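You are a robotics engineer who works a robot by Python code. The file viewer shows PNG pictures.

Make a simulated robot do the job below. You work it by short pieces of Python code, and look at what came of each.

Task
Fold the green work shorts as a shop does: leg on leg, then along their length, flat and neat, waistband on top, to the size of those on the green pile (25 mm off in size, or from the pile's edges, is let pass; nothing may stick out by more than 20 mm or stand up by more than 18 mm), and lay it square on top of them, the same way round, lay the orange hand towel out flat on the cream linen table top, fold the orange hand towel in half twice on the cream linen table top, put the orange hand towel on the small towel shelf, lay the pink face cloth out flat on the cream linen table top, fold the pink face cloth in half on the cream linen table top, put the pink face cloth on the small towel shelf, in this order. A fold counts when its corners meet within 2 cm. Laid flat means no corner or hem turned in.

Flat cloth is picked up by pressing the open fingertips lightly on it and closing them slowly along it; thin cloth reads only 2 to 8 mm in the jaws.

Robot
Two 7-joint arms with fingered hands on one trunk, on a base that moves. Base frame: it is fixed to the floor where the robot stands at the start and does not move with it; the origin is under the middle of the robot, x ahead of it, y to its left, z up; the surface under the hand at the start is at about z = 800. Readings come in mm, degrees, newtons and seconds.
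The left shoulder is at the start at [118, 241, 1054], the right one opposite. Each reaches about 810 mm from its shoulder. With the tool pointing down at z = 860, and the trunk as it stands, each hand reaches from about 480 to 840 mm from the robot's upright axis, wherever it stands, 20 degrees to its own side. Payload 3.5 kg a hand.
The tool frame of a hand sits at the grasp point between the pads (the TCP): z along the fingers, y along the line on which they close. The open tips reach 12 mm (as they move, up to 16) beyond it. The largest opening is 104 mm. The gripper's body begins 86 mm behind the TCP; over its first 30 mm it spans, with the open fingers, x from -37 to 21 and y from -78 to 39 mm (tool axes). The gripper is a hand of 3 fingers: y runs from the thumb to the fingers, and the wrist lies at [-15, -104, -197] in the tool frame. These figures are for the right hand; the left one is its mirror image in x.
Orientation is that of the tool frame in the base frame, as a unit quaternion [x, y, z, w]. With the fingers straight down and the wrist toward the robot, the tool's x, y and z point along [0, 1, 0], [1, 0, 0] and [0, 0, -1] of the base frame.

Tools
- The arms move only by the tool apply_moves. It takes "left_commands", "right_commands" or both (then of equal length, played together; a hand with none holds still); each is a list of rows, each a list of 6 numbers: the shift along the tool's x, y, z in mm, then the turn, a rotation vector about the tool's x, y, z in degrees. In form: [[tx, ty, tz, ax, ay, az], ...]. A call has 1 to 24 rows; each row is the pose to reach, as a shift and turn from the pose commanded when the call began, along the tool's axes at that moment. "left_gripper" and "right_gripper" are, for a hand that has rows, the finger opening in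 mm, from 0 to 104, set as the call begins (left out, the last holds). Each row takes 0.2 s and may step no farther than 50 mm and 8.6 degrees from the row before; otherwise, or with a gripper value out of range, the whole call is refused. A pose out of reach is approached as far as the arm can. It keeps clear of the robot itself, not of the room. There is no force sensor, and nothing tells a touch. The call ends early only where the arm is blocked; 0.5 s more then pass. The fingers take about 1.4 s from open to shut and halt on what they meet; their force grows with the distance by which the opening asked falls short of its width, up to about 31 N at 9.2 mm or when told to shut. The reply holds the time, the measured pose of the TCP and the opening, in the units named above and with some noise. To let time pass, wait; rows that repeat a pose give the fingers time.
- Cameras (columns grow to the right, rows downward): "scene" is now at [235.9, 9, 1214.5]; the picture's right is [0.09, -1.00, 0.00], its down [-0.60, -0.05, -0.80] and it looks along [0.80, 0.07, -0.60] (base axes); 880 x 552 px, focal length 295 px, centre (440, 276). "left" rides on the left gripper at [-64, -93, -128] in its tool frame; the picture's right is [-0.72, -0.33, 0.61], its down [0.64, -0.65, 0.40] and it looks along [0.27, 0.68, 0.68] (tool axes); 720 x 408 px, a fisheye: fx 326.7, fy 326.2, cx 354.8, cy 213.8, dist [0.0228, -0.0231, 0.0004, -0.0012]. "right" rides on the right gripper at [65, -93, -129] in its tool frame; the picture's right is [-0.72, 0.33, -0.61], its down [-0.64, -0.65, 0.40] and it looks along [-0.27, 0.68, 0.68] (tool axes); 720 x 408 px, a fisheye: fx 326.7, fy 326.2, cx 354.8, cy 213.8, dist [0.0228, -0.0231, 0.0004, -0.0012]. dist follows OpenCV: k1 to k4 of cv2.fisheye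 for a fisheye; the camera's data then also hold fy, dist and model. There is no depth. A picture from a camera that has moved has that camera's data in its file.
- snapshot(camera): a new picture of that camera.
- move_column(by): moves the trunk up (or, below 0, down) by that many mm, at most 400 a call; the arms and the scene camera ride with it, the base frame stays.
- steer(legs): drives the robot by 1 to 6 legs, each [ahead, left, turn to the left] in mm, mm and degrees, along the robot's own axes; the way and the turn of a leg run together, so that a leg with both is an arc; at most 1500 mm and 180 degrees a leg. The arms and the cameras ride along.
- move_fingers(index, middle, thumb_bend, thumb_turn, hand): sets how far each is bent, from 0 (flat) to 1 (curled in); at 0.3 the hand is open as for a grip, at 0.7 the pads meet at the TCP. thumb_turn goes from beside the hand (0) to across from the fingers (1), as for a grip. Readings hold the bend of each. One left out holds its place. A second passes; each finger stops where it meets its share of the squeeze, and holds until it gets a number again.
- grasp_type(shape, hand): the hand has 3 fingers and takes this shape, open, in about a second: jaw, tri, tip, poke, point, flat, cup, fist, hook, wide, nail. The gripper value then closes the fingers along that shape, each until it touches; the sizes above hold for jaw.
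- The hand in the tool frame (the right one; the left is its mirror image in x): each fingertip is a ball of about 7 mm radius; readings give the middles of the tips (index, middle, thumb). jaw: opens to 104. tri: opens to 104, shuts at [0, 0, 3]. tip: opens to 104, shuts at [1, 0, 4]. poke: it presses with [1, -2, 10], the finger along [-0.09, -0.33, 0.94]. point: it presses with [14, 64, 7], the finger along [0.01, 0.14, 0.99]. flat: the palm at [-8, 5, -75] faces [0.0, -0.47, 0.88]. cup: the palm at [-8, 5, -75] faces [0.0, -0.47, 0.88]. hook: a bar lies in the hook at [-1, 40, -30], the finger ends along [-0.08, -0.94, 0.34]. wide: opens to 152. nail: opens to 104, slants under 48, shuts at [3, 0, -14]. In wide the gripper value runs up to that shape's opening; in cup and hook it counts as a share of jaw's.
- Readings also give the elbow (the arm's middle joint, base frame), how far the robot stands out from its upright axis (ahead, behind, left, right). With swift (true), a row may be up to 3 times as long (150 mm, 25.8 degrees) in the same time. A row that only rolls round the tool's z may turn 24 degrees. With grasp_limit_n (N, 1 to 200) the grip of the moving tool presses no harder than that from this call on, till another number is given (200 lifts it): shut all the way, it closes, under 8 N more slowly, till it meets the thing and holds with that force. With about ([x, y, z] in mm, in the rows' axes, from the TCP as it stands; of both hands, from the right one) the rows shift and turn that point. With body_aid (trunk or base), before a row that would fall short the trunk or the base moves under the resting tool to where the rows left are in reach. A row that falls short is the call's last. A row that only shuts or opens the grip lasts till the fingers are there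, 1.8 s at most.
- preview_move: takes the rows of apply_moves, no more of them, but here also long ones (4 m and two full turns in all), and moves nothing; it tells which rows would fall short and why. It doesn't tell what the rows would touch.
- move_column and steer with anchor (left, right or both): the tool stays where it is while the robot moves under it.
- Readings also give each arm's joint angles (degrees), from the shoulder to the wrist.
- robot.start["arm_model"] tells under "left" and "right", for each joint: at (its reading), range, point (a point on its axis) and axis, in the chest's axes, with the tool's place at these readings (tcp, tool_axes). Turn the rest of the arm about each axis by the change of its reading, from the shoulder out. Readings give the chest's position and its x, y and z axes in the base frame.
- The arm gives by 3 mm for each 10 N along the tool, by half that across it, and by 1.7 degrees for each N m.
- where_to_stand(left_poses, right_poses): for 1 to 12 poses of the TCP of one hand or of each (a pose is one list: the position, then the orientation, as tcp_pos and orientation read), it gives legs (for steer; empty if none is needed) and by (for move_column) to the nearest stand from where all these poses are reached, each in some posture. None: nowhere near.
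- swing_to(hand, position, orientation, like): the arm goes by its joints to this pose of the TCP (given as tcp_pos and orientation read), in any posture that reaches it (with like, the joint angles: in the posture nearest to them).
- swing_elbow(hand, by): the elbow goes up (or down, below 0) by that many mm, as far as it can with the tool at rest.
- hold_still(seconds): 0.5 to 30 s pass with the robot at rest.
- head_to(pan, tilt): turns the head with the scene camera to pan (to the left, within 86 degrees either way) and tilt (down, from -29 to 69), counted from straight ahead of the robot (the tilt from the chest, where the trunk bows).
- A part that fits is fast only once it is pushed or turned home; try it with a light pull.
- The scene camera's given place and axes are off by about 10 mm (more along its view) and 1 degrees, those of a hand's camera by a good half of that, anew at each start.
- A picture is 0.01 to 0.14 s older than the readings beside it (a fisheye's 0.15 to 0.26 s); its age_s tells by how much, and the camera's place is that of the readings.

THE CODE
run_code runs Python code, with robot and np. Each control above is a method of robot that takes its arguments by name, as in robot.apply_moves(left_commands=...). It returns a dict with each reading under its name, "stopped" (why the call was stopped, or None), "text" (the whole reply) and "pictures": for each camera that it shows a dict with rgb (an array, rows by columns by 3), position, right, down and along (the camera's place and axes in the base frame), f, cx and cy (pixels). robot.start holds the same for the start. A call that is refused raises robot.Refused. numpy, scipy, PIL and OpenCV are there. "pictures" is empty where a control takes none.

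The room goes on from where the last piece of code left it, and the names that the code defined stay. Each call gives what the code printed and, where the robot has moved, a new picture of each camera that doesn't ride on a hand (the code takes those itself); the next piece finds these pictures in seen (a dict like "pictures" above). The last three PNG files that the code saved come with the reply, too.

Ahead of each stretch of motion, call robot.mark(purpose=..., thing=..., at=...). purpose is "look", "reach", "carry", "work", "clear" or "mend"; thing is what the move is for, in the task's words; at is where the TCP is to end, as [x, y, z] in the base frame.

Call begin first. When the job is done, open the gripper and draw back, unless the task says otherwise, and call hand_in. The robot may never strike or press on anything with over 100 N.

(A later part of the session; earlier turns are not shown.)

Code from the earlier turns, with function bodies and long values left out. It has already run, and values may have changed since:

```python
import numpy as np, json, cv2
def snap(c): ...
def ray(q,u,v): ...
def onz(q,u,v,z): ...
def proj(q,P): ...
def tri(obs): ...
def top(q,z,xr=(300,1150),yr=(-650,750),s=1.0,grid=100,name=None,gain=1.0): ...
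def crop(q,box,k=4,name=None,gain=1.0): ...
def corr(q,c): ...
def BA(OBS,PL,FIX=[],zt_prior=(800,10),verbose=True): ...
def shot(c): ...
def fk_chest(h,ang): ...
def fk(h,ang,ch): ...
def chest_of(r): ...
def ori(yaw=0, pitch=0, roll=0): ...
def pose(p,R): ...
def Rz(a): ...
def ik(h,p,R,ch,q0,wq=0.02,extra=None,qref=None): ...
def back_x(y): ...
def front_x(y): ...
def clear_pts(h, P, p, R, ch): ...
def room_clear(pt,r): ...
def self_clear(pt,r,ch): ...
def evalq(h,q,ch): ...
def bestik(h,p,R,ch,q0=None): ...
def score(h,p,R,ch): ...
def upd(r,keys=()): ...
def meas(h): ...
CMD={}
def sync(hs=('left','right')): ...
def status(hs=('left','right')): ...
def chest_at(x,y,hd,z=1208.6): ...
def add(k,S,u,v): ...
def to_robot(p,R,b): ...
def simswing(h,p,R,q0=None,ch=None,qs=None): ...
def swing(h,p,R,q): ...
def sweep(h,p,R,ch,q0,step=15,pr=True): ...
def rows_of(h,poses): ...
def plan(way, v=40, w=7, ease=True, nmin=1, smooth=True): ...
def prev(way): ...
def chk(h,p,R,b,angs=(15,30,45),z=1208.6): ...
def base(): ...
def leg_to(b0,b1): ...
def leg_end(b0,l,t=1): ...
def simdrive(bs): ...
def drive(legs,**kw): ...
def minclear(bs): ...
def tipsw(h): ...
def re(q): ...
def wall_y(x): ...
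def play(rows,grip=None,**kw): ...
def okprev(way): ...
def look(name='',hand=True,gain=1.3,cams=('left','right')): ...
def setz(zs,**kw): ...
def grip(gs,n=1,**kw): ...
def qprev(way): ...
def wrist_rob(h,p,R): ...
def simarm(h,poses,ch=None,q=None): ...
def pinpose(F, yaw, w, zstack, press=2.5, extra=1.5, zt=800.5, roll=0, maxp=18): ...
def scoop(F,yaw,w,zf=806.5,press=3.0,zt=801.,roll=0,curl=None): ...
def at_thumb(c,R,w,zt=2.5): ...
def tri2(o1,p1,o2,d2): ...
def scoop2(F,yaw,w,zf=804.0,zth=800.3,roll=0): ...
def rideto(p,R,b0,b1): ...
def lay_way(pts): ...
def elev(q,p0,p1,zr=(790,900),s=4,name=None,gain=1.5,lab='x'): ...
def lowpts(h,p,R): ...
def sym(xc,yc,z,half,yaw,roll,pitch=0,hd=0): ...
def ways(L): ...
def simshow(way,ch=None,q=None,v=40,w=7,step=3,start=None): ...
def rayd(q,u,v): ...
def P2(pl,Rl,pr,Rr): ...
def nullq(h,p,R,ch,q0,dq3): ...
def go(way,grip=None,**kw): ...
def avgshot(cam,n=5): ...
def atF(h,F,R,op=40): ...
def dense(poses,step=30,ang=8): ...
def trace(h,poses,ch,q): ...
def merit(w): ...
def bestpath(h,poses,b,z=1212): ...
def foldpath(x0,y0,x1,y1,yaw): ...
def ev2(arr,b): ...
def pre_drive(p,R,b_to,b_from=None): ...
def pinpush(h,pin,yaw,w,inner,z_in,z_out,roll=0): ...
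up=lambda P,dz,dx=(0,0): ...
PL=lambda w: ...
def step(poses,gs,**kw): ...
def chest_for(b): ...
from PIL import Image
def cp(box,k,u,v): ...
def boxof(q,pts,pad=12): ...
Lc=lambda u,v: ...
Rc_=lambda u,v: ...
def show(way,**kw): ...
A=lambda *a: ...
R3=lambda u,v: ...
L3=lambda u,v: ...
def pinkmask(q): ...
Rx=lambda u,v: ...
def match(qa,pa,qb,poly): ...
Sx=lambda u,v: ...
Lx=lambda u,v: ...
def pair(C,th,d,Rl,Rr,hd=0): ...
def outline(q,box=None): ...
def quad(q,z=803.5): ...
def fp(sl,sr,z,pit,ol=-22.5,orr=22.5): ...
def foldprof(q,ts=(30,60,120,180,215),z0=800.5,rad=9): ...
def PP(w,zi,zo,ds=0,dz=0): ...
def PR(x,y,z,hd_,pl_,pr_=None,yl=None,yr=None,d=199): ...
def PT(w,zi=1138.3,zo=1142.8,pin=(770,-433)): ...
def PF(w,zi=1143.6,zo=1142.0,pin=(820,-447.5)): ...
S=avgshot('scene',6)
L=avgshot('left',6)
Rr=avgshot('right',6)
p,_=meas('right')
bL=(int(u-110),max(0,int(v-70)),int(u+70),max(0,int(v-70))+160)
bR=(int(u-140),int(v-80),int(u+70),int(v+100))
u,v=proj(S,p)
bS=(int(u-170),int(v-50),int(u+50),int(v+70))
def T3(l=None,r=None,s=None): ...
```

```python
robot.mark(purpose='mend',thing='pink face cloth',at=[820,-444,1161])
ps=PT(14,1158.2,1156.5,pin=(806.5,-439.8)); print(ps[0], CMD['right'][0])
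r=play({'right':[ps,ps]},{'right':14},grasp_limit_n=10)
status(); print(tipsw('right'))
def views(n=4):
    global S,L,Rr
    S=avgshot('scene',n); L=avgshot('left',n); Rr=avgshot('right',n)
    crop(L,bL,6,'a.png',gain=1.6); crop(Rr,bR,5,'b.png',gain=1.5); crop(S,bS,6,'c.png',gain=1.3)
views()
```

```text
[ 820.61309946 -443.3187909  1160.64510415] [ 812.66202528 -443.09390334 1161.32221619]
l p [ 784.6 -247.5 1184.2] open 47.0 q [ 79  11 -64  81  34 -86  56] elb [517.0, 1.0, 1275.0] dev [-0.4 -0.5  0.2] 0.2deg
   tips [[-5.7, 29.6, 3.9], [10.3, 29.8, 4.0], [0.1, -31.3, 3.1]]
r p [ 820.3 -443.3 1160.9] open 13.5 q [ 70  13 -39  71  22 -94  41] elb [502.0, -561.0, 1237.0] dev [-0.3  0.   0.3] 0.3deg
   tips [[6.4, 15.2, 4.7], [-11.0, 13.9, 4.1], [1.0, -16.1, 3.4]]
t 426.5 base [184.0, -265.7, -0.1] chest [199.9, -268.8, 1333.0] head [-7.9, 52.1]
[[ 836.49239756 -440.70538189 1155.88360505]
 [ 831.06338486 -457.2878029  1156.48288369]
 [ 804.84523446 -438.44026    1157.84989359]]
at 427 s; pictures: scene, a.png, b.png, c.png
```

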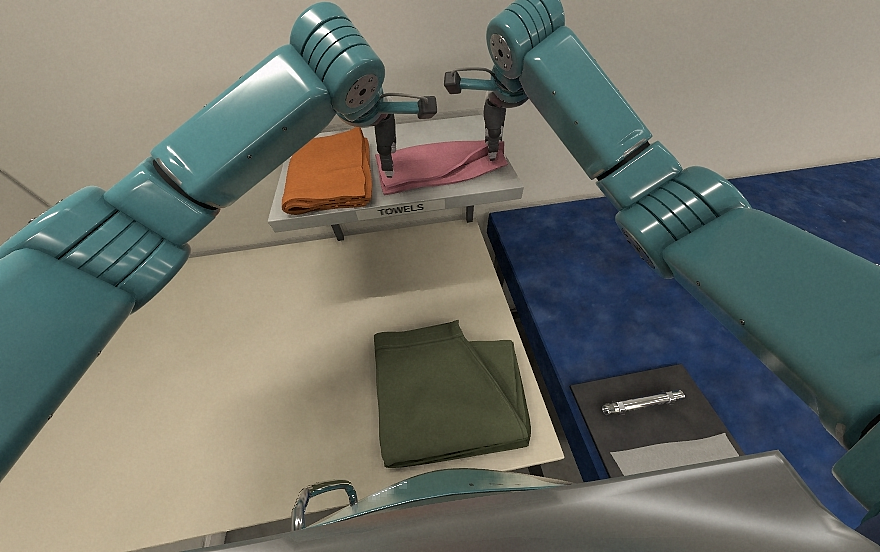

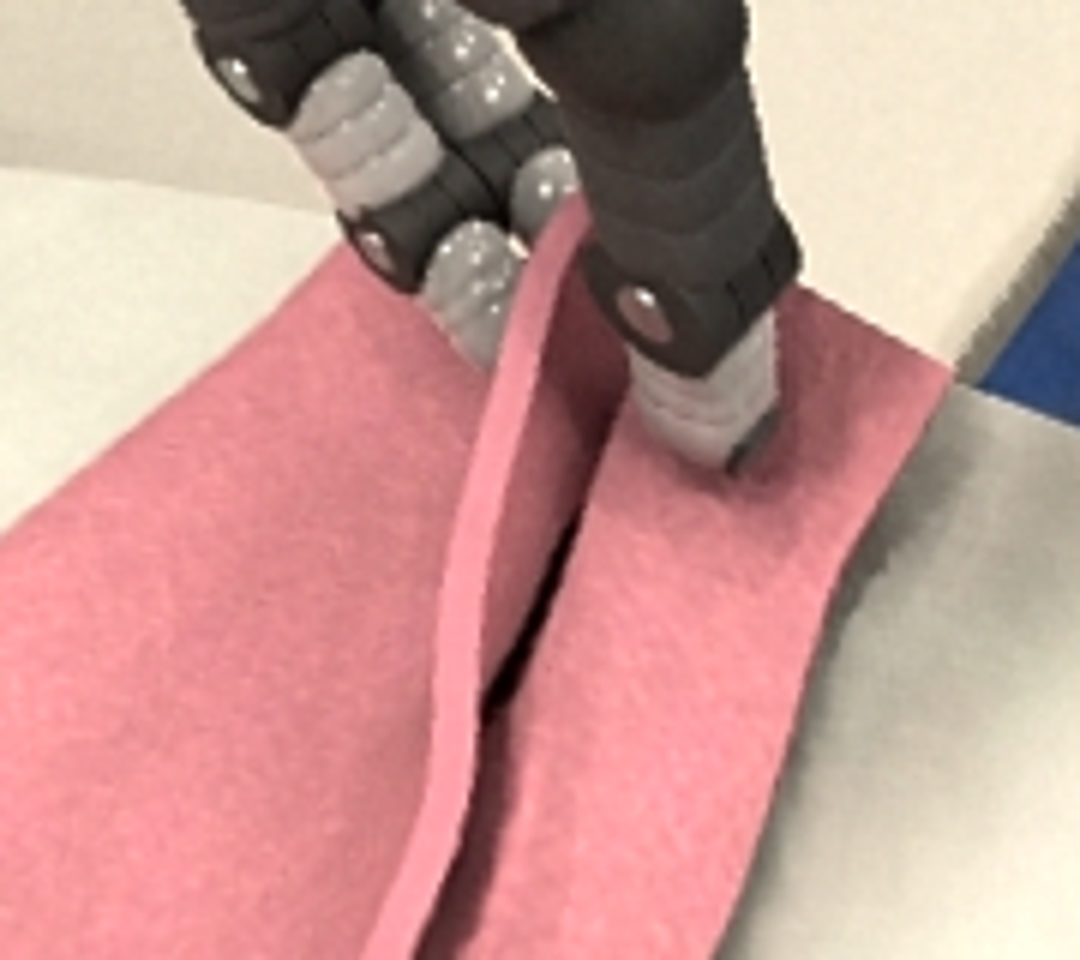

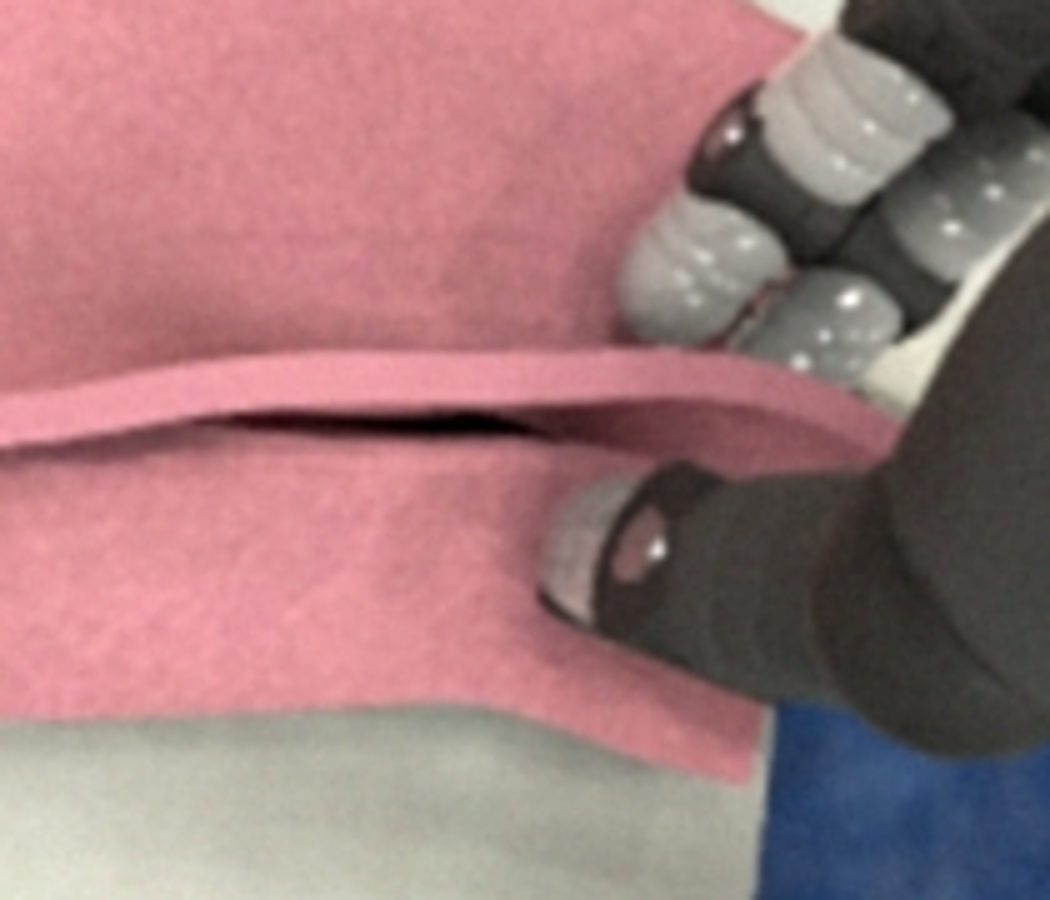

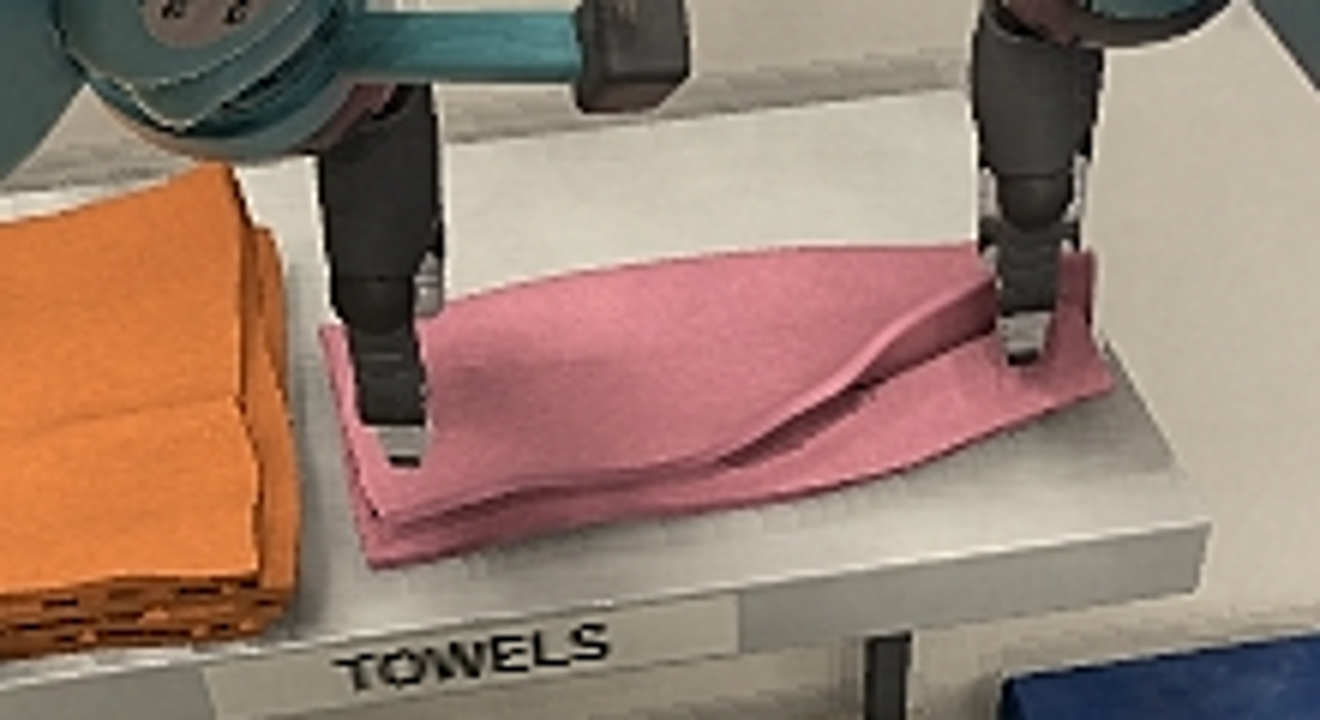

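```python
print([j['range'] for j in robot.start['arm_model']['right']['joints']] if isinstance(robot.start['arm_model']['right'],dict) and 'joints' in robot.start['arm_model']['right'] else robot.start['arm_model']['right'].keys())
robot.mark(purpose='mend',thing='pink face cloth',at=[820,-444,1168])
ps=PT(14,1166,1162.5,pin=(806.5,-439.8)); print(ps[0])
r=play({'right':[ps]},grasp_limit_n=10)
status(); print(tipsw('right'))
views()
```

```text
dict_keys(['at', 'range', 'point', 'axis', 'slides', 'tcp', 'tool_axes'])
[ 820.73502439 -443.3491902  1167.51898963]
l p [ 784.6 -247.4 1184.2] open 47.0 q [ 79  11 -64  81  34 -86  56] elb [517.0, 1.0, 1275.0] dev [-0.4 -0.4  0.2] 0.2deg
   tips [[-5.7, 29.6, 3.9], [10.3, 29.8, 4.0], [0.1, -31.3, 3.1]]
r p [ 820.7 -443.7 1167.2] open 13.8 q [ 73  12 -38  65  24 -96  39] elb [508.0, -553.0, 1252.0] dev [-0.  -0.4 -0.3] 0.3deg
   tips [[5.4, 14.4, 3.9], [-11.0, 13.9, 4.1], [0.1, -15.6, 2.7]]
t 427.4 base [184.0, -265.7, -0.1] chest [199.9, -268.7, 1333.0] head [-7.9, 52.1]
[[ 835.61489867 -441.87075186 1162.10788364]
 [ 831.15384455 -457.66130269 1162.02127804]
 [ 805.42066039 -439.79993515 1165.78887443]]
at 427 s; pictures: scene, a.png, b.png, c.png
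```

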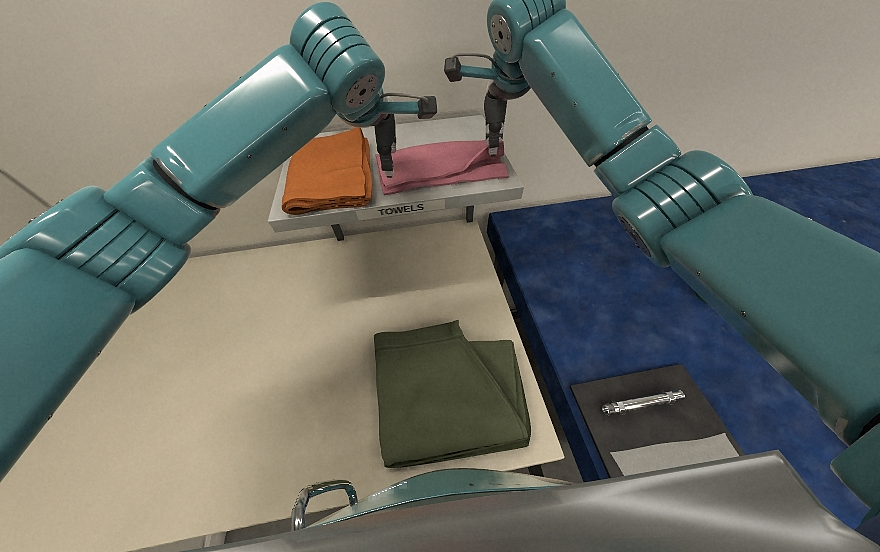

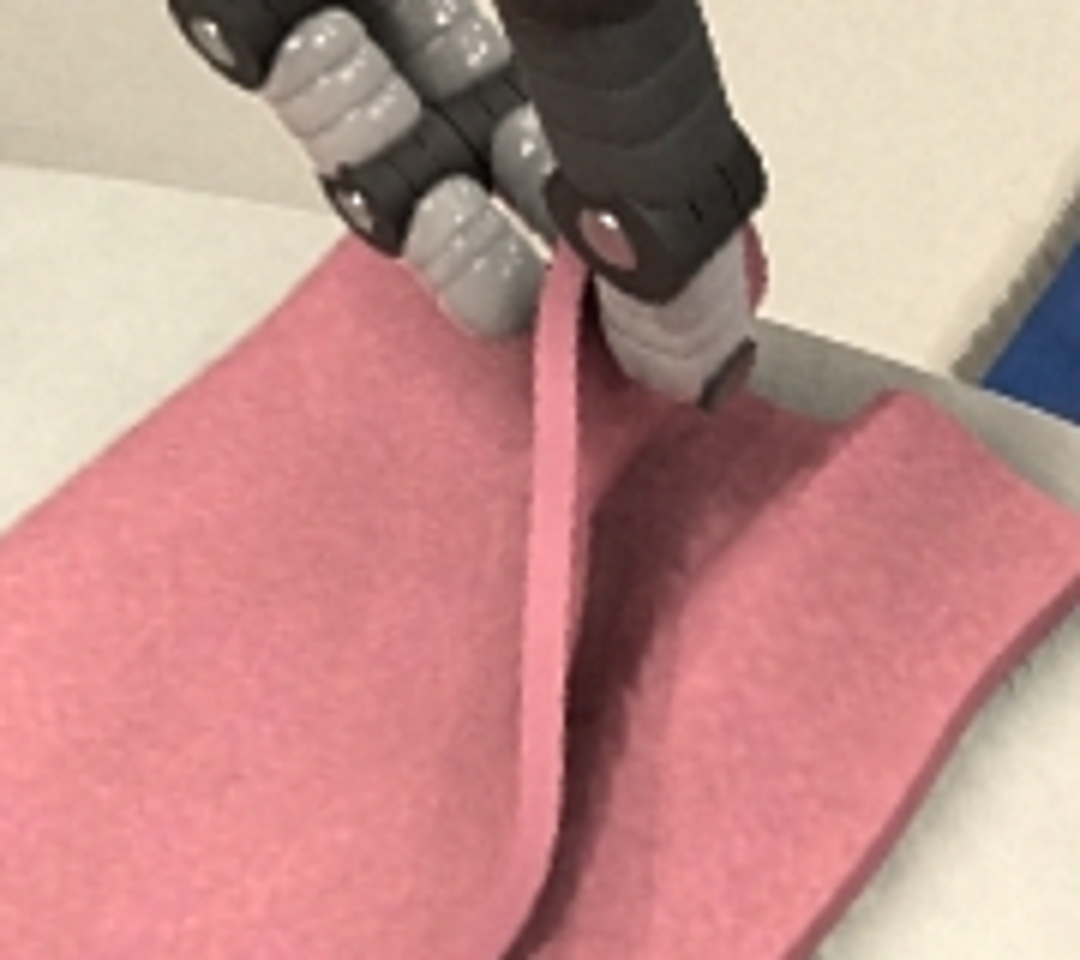

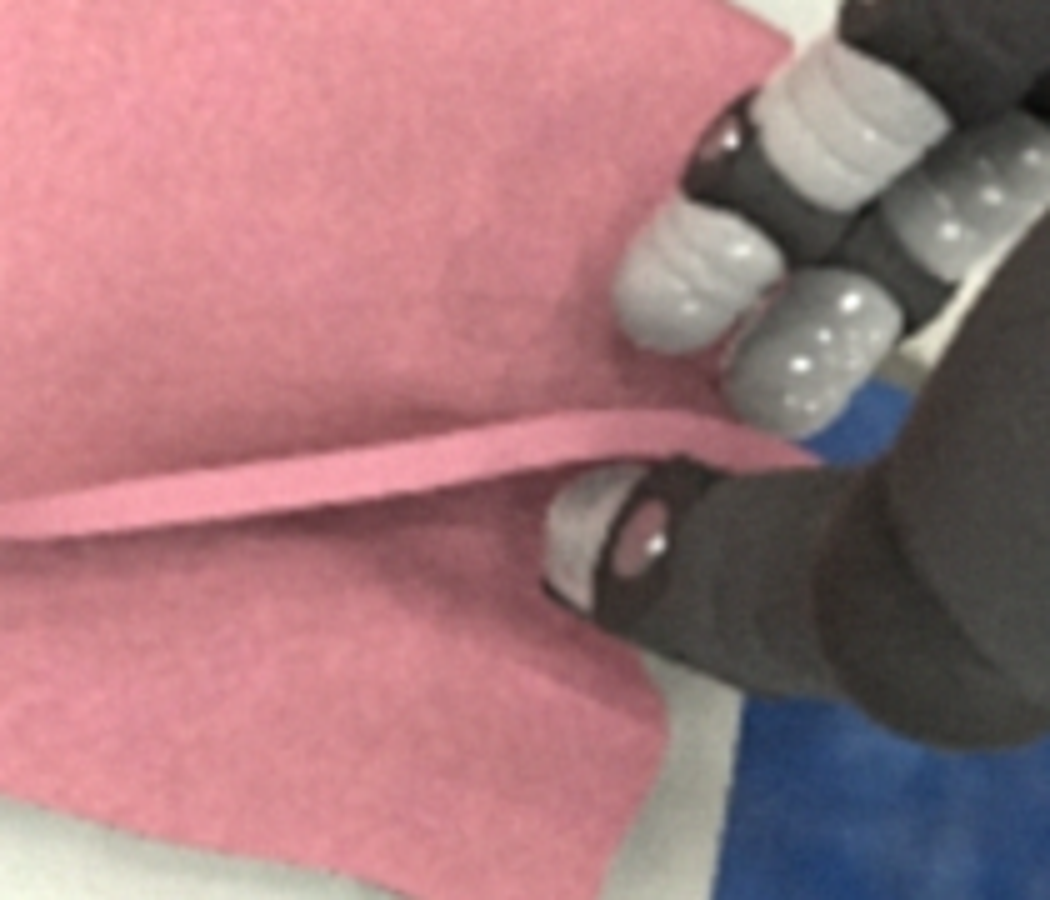

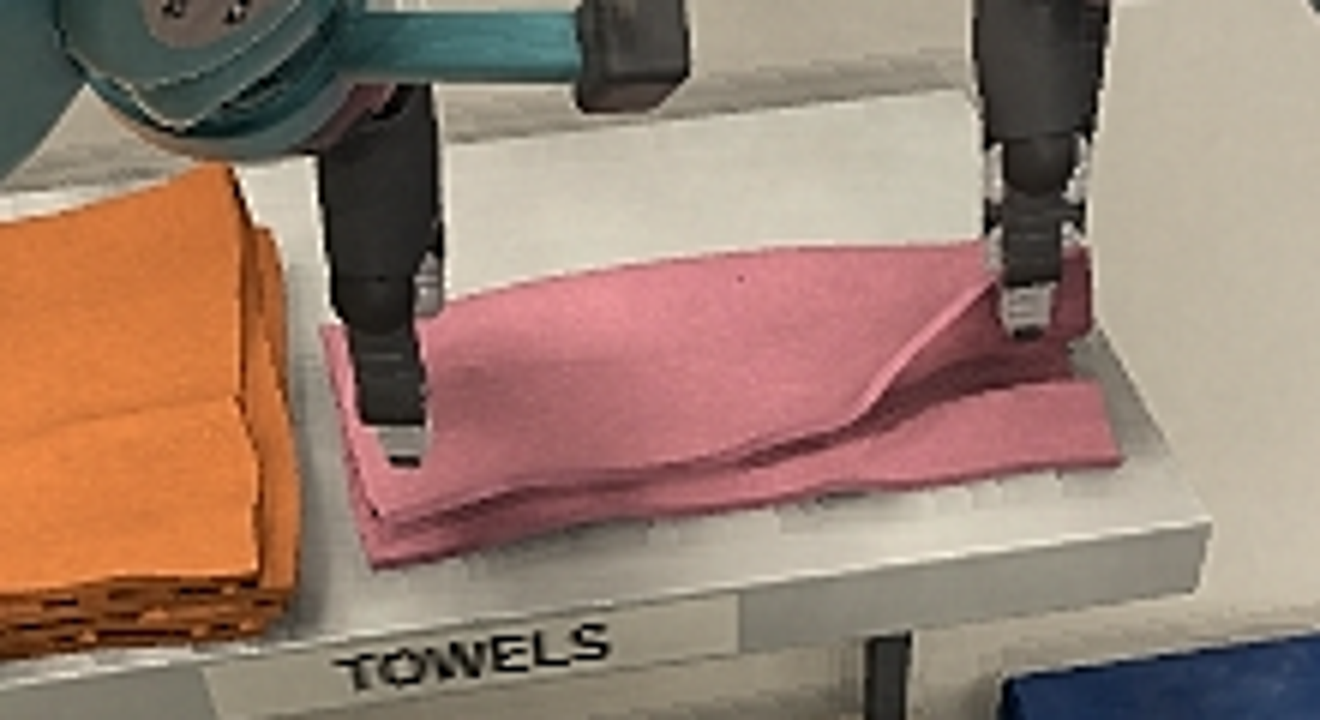

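```python
print('top corner',T3((752,222),None,(1088,250)))
print('ridge right edge',T3((895,392),(667,735),(1095,382)))
print('fold right end',T3((350,237),(793,45)))
# hem line: intersect rays of the scene's hem pixels with hem curve in right cam
def curve_match(qa,ba,ka,pa,qb,bb,kb,pb):
    pb=np.array(pb,float); t=np.linspace(0,len(pb)-1,200); c=np.stack([np.interp(t,np.arange(len(pb)),pb[:,i]) for i in (0,1)],1)
    for a in pa:
        best=min((tri([(qa,*cp(ba,ka,*a)),(qb,*cp(bb,kb,*b))]) for b in c),key=lambda x:x[1][0])
        print(a,best[0].round(1),np.round(best[1],1))
curve_match(S,bS,6,[(995,283),(940,325),(865,405)],Rr,bR,5,[(0,520),(200,490),(400,458),(580,432),(700,437),(800,470)])
curve_match(S,bS,6,[(995,283),(940,325),(865,405)],L,bL,6,[(500,970),(540,870),(545,600),(555,400),(560,290),(575,245)])
```

```text
top corner (array([ 804.9, -455.4, 1175.4]), array([6.4, 6.4]))
ridge right edge (array([ 792.6, -461. , 1145.1]), array([2.3, 1.7, 0.7]))
fold right end (array([ 885.6, -458.6, 1146.1]), array([1.5, 1.5]))
(995, 283) [ 811.9 -431.3 1170.4] [0.1 0.1]
(940, 325) [ 802.5 -412.3 1163.8] [0.1 0.1]
(865, 405) [ 788.3 -386.3 1148. ] [0.1 0.1]
(995, 283) [ 819.3 -433.4 1166.1] [0. 0.]
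(940, 325) [ 807.5 -413.4 1160.7] [0.1 0.1]
(865, 405) [ 793.5 -387.6 1144.7] [0.1 0.1]
at 427 s; pictures: none, as the robot has not moved
```

```python
robot.mark(purpose='mend',thing='pink face cloth',at=[823,-445,1162])
ps=PT(14,1160.5,1158,pin=(809,-441)); print(ps[0])
r=play({'right':[ps]},grasp_limit_n=10)
a=crop(avgshot('left',3),bL,3,gain=1.6); b=crop(avgshot('right',3),bR,3,gain=1.5)
im=Image.new('RGB',(a.width+b.width,max(a.height,b.height))); im.paste(a,(0,0)); im.paste(b,(a.width,0)); im.save('d.png')
print(tipsw('right'))
```

```text
[ 823.17423024 -444.53403252 1162.53514405]
[[ 837.88062075 -443.11095628 1158.00606919]
 [ 833.40296473 -458.89611735 1157.83493566]
 [ 807.58237818 -440.98673165 1160.65826958]]
at 428 s; pictures: scene, d.png
```

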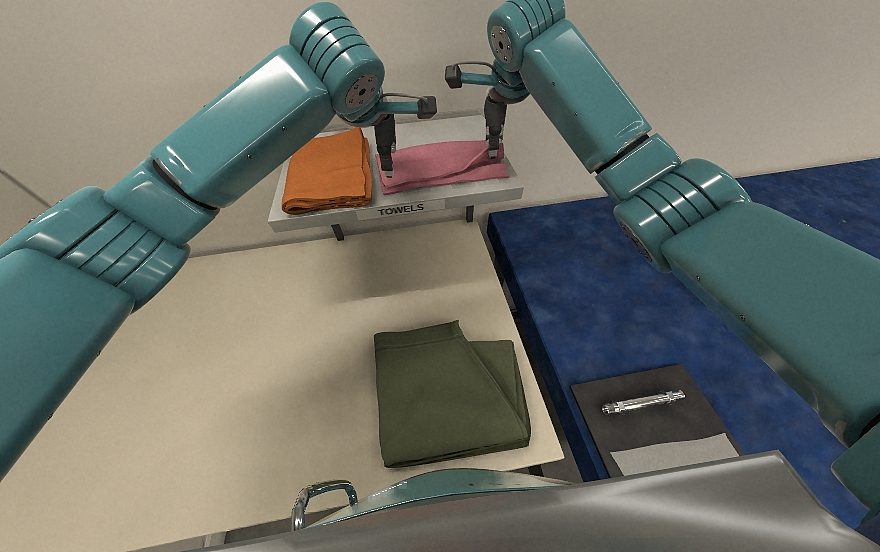

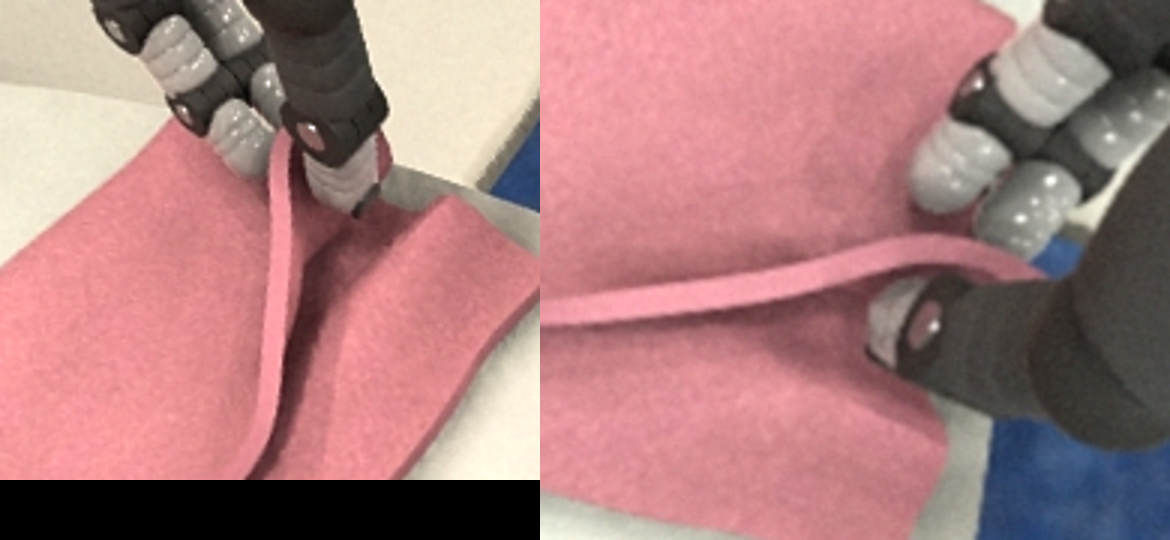

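```python
r=grip({'right':0},n=1,grasp_limit_n=14)
status(); print(tipsw('right'))
views()
top(S,1136,(700,960),(-520,-180),3,grid=20,name='d.png',gain=1.3);
Image.fromarray(np.array(crop(L,(400,0,720,280),3,gain=1.5))).save('a.png'); crop(Rr,(60,130,460,408),3,'b.png',gain=1.4)
```

```text
l p [ 784.7 -247.1 1184.2] open 47.0 q [ 79  11 -64  81  34 -86  56] elb [517.0, 1.0, 1275.0] dev [-0.3 -0.1  0.2] 0.2deg
   tips [[-5.7, 29.6, 3.9], [10.3, 29.8, 4.0], [0.1, -31.3, 3.1]]
r p [ 822.7 -444.4 1162.5] open 0.0 q [ 71  12 -38  67  23 -94  40] elb [505.0, -557.0, 1244.0] dev [-0.5  0.1 -0. ] 0.3deg
   tips [[6.8, 5.6, 5.2], [-11.4, 2.5, 5.6], [-0.8, -10.9, 4.8]]
t 429.3 base [184.0, -265.7, -0.1] chest [199.9, -268.8, 1333.0] head [-7.9, 52.1]
[[ 829.50291992 -439.08122916 1157.01630076]
 [ 822.10638772 -456.00009575 1156.78550938]
 [ 811.70160143 -442.50522731 1158.26501884]]
at 429 s; pictures: scene, d.png, a.png, b.png
```

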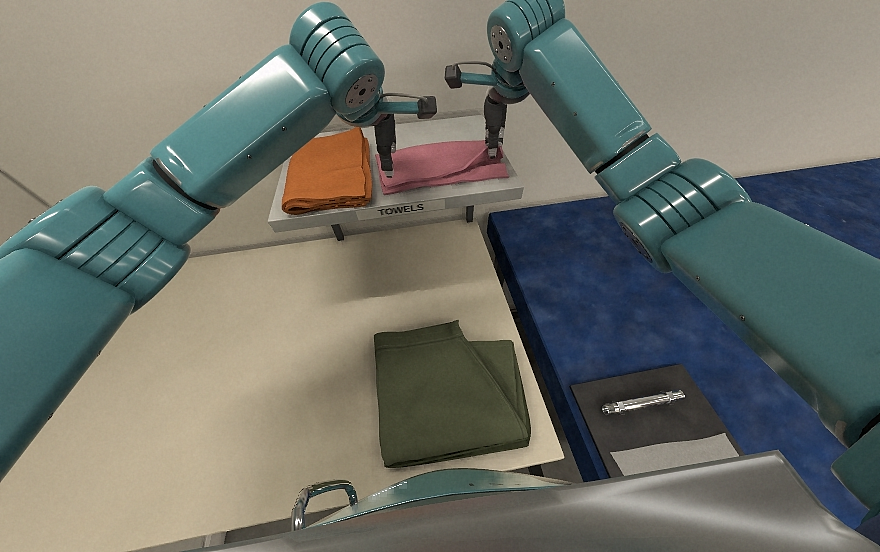

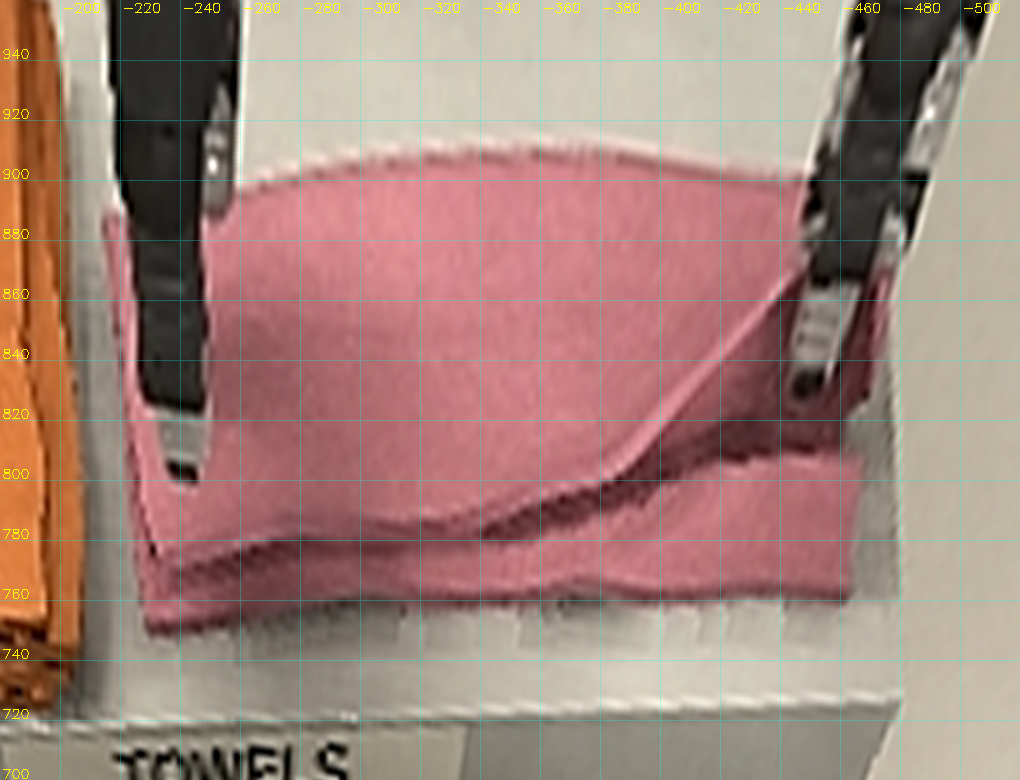

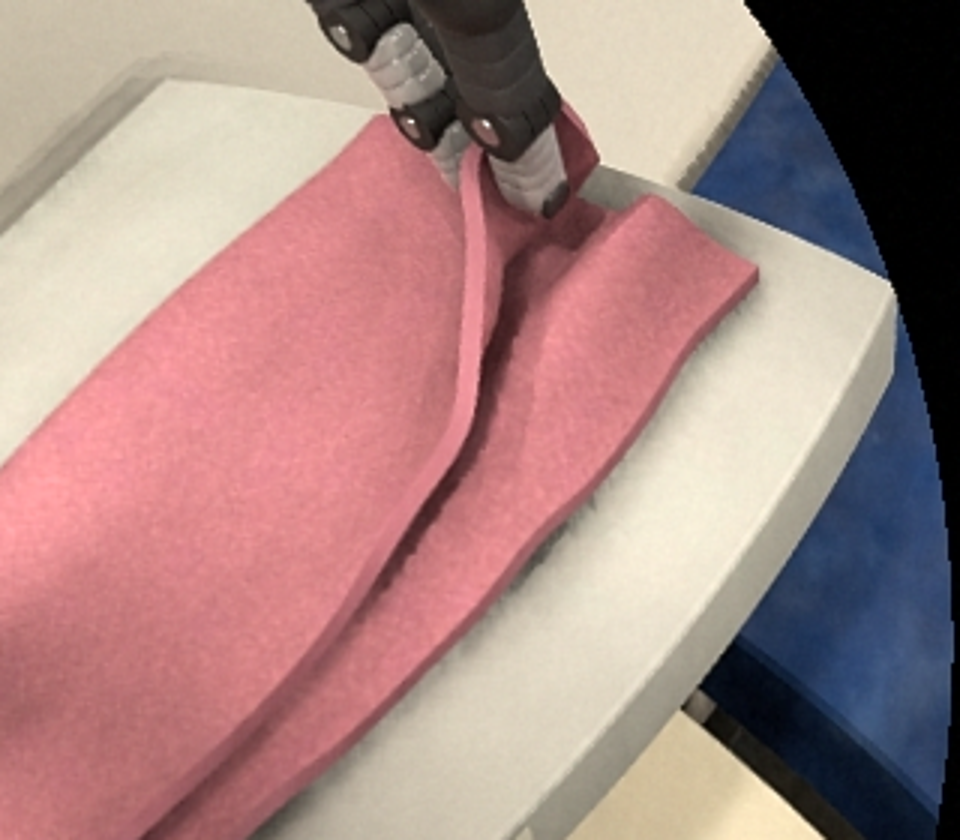

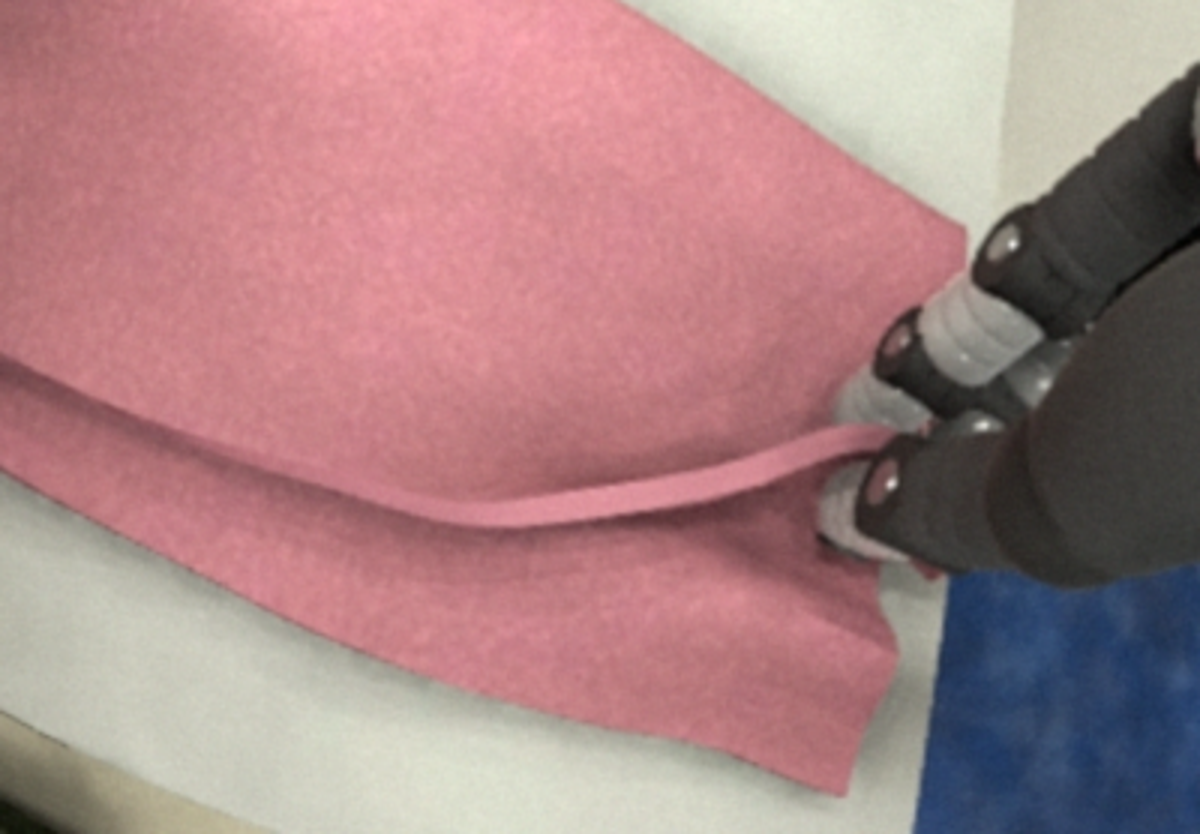

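```python
robot.mark(purpose='mend',thing='pink face cloth',at=[785,-438,1180])
way={'right':[(A(818,-441,1186),ori(-11,6,0)),(A(800,-438,1190),ori(-8,14,0)),(A(785,-438,1180),ori(-6,20,0))]}
show(way)
r=go(way,v=14,w=5,grasp_limit_n=14)
status(); print(tipsw('right'))
def views2():
    global S,L,Rr
    S=avgshot('scene',4); L=avgshot('left',4); Rr=avgshot('right',4)
    top(S,1136,(700,960),(-520,-180),3,grid=20,name='d.png',gain=1.3)
    crop(L,(340,0,720,400),3,'a.png',gain=1.5); crop(Rr,(60,130,460,408),3,'b.png',gain=1.4)
views2()
```

```text
right {'shelf': 87, 'lim': 20} [ 57  24 -41 103  13 -88  46] [ 461 -616 1185]
l p [ 784.8 -247.1 1184.1] open 47.0 q [ 79  11 -64  81  34 -86  56] elb [517.0, 1.0, 1275.0] dev [-0.2 -0.1  0.1] 0.2deg
   tips [[-5.7, 29.6, 3.9], [10.3, 29.8, 4.0], [0.1, -31.3, 3.1]]
r p [ 785.  -438.3 1180. ] open 0.0 q [ 57  24 -40 103  13 -88  46] elb [461.0, -615.0, 1184.0] dev [ 0.  -0.3  0. ] 0.3deg
   tips [[6.8, 5.6, 5.2], [-9.9, 3.3, 3.9], [1.2, -9.6, 4.1]]
t 431.2 base [184.0, -265.7, -0.1] chest [200.0, -268.8, 1333.0] head [-7.9, 52.1]
[[ 792.68985569 -432.2580982  1176.999743  ]
 [ 788.37900294 -448.60119587 1177.43529674]
 [ 777.5116915  -436.31265895 1172.90171067]]
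at 431 s; pictures: scene, d.png, a.png, b.png
```

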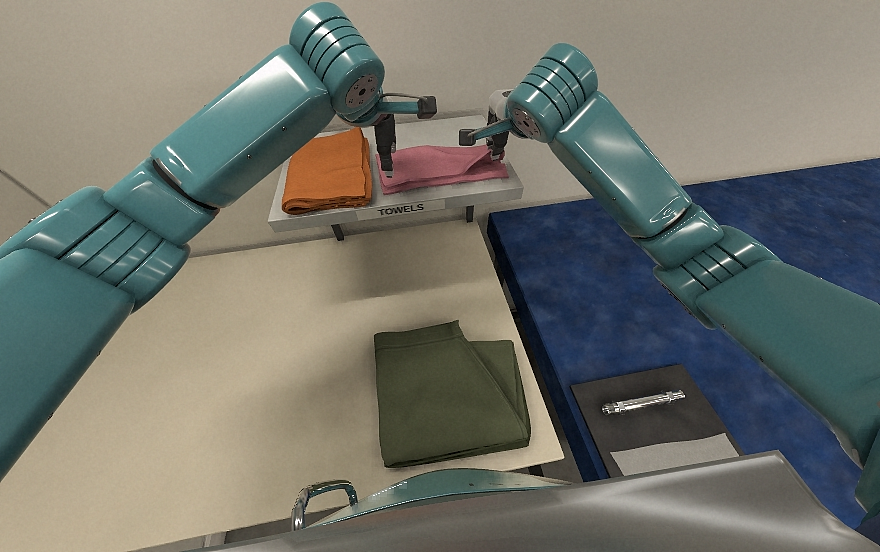

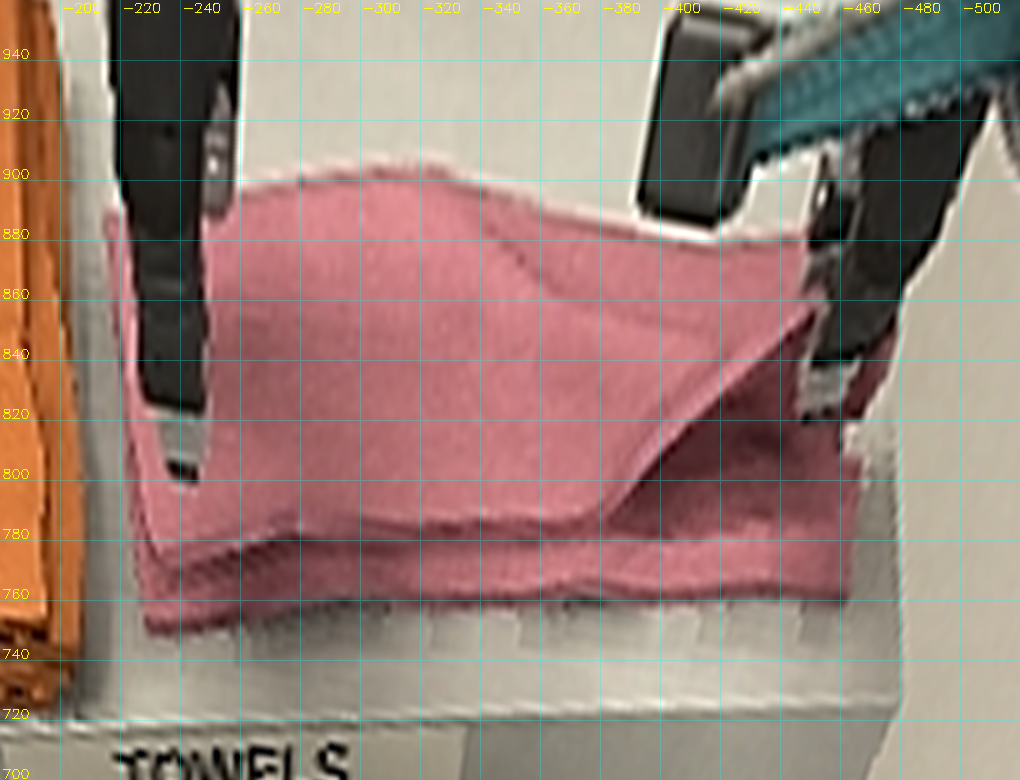

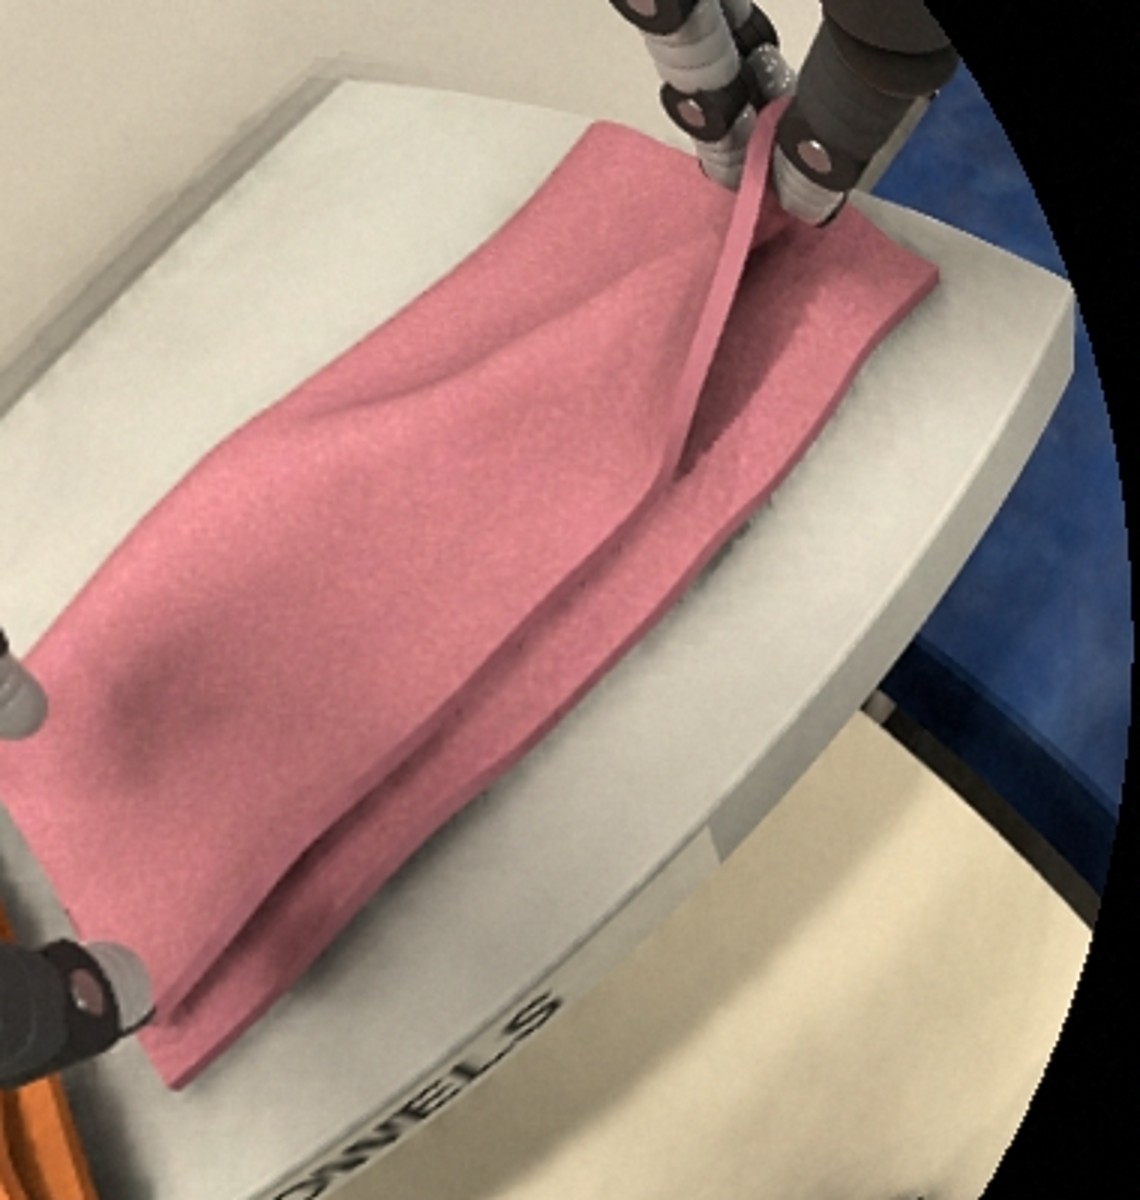

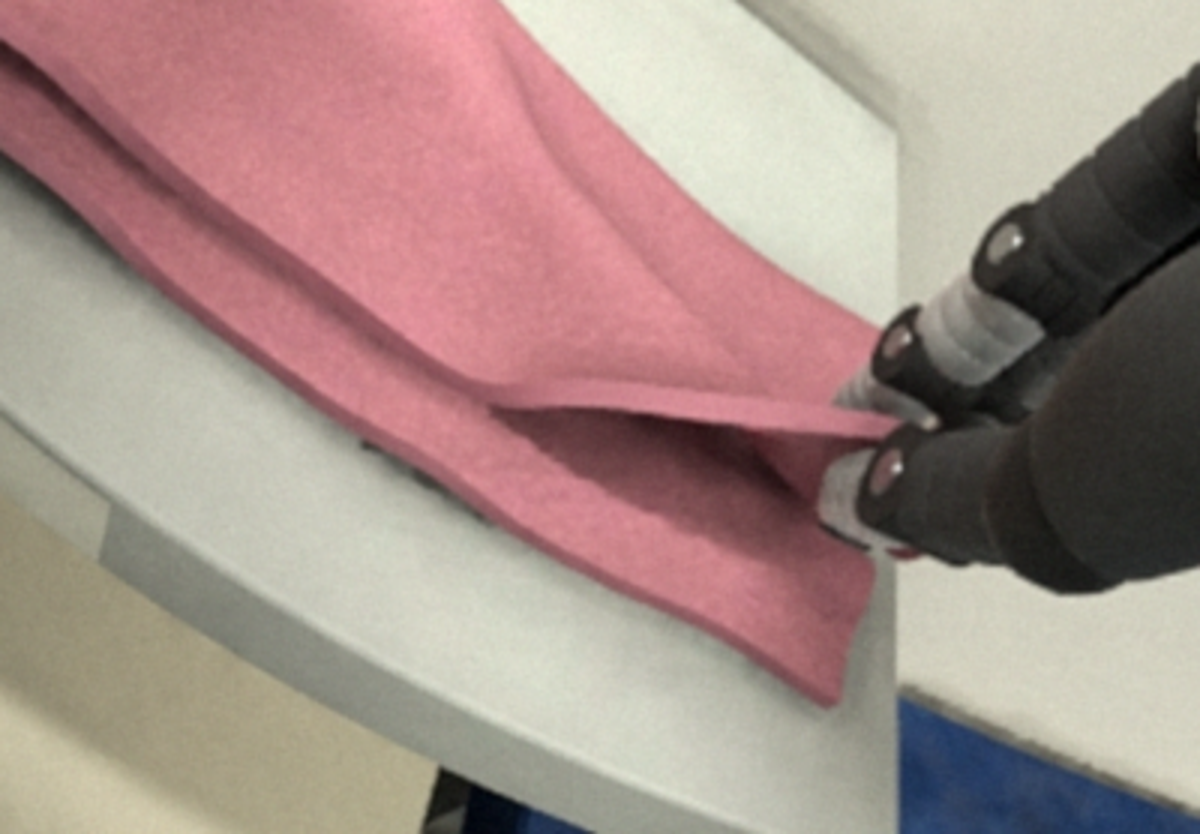

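```python
robot.mark(purpose='mend',thing='pink face cloth',at=[773,-439,1156])
way={'right':[(A(776,-438.5,1170),ori(-4,24,0)),(A(773,-439,1156),ori(-3,28,0))]}
show(way)
r=go(way,v=10,w=5,grasp_limit_n=14)
status(); print(tipsw('right'))
views2()
```

```text
right {'shelf': 59, 'lim': 30} [ 48  29 -42 111   5 -79  49] [ 429 -638 1155]
l p [ 784.7 -247.2 1184.2] open 47.0 q [ 79  11 -64  81  34 -86  56] elb [517.0, 1.0, 1275.0] dev [-0.3 -0.2  0.2] 0.2deg
   tips [[-5.7, 29.6, 3.9], [10.3, 29.8, 4.0], [0.1, -31.3, 3.1]]
r p [ 772.9 -439.1 1156.6] open 0.0 q [ 49  29 -43 111   5 -79  50] elb [431.0, -639.0, 1158.0] dev [-0.1 -0.1  0.6] 0.3deg
   tips [[6.8, 5.6, 5.2], [-9.9, 3.3, 3.9], [1.2, -9.6, 4.1]]
t 432.4 base [184.0, -265.7, -0.1] chest [199.9, -268.9, 1332.9] head [-7.9, 52.1]
[[ 780.61855725 -432.69733466 1154.58263772]
 [ 777.11715822 -449.2379595  1154.71655804]
 [ 766.38174554 -437.58687296 1148.49859238]]
at 432 s; pictures: scene, d.png, a.png, b.png
```

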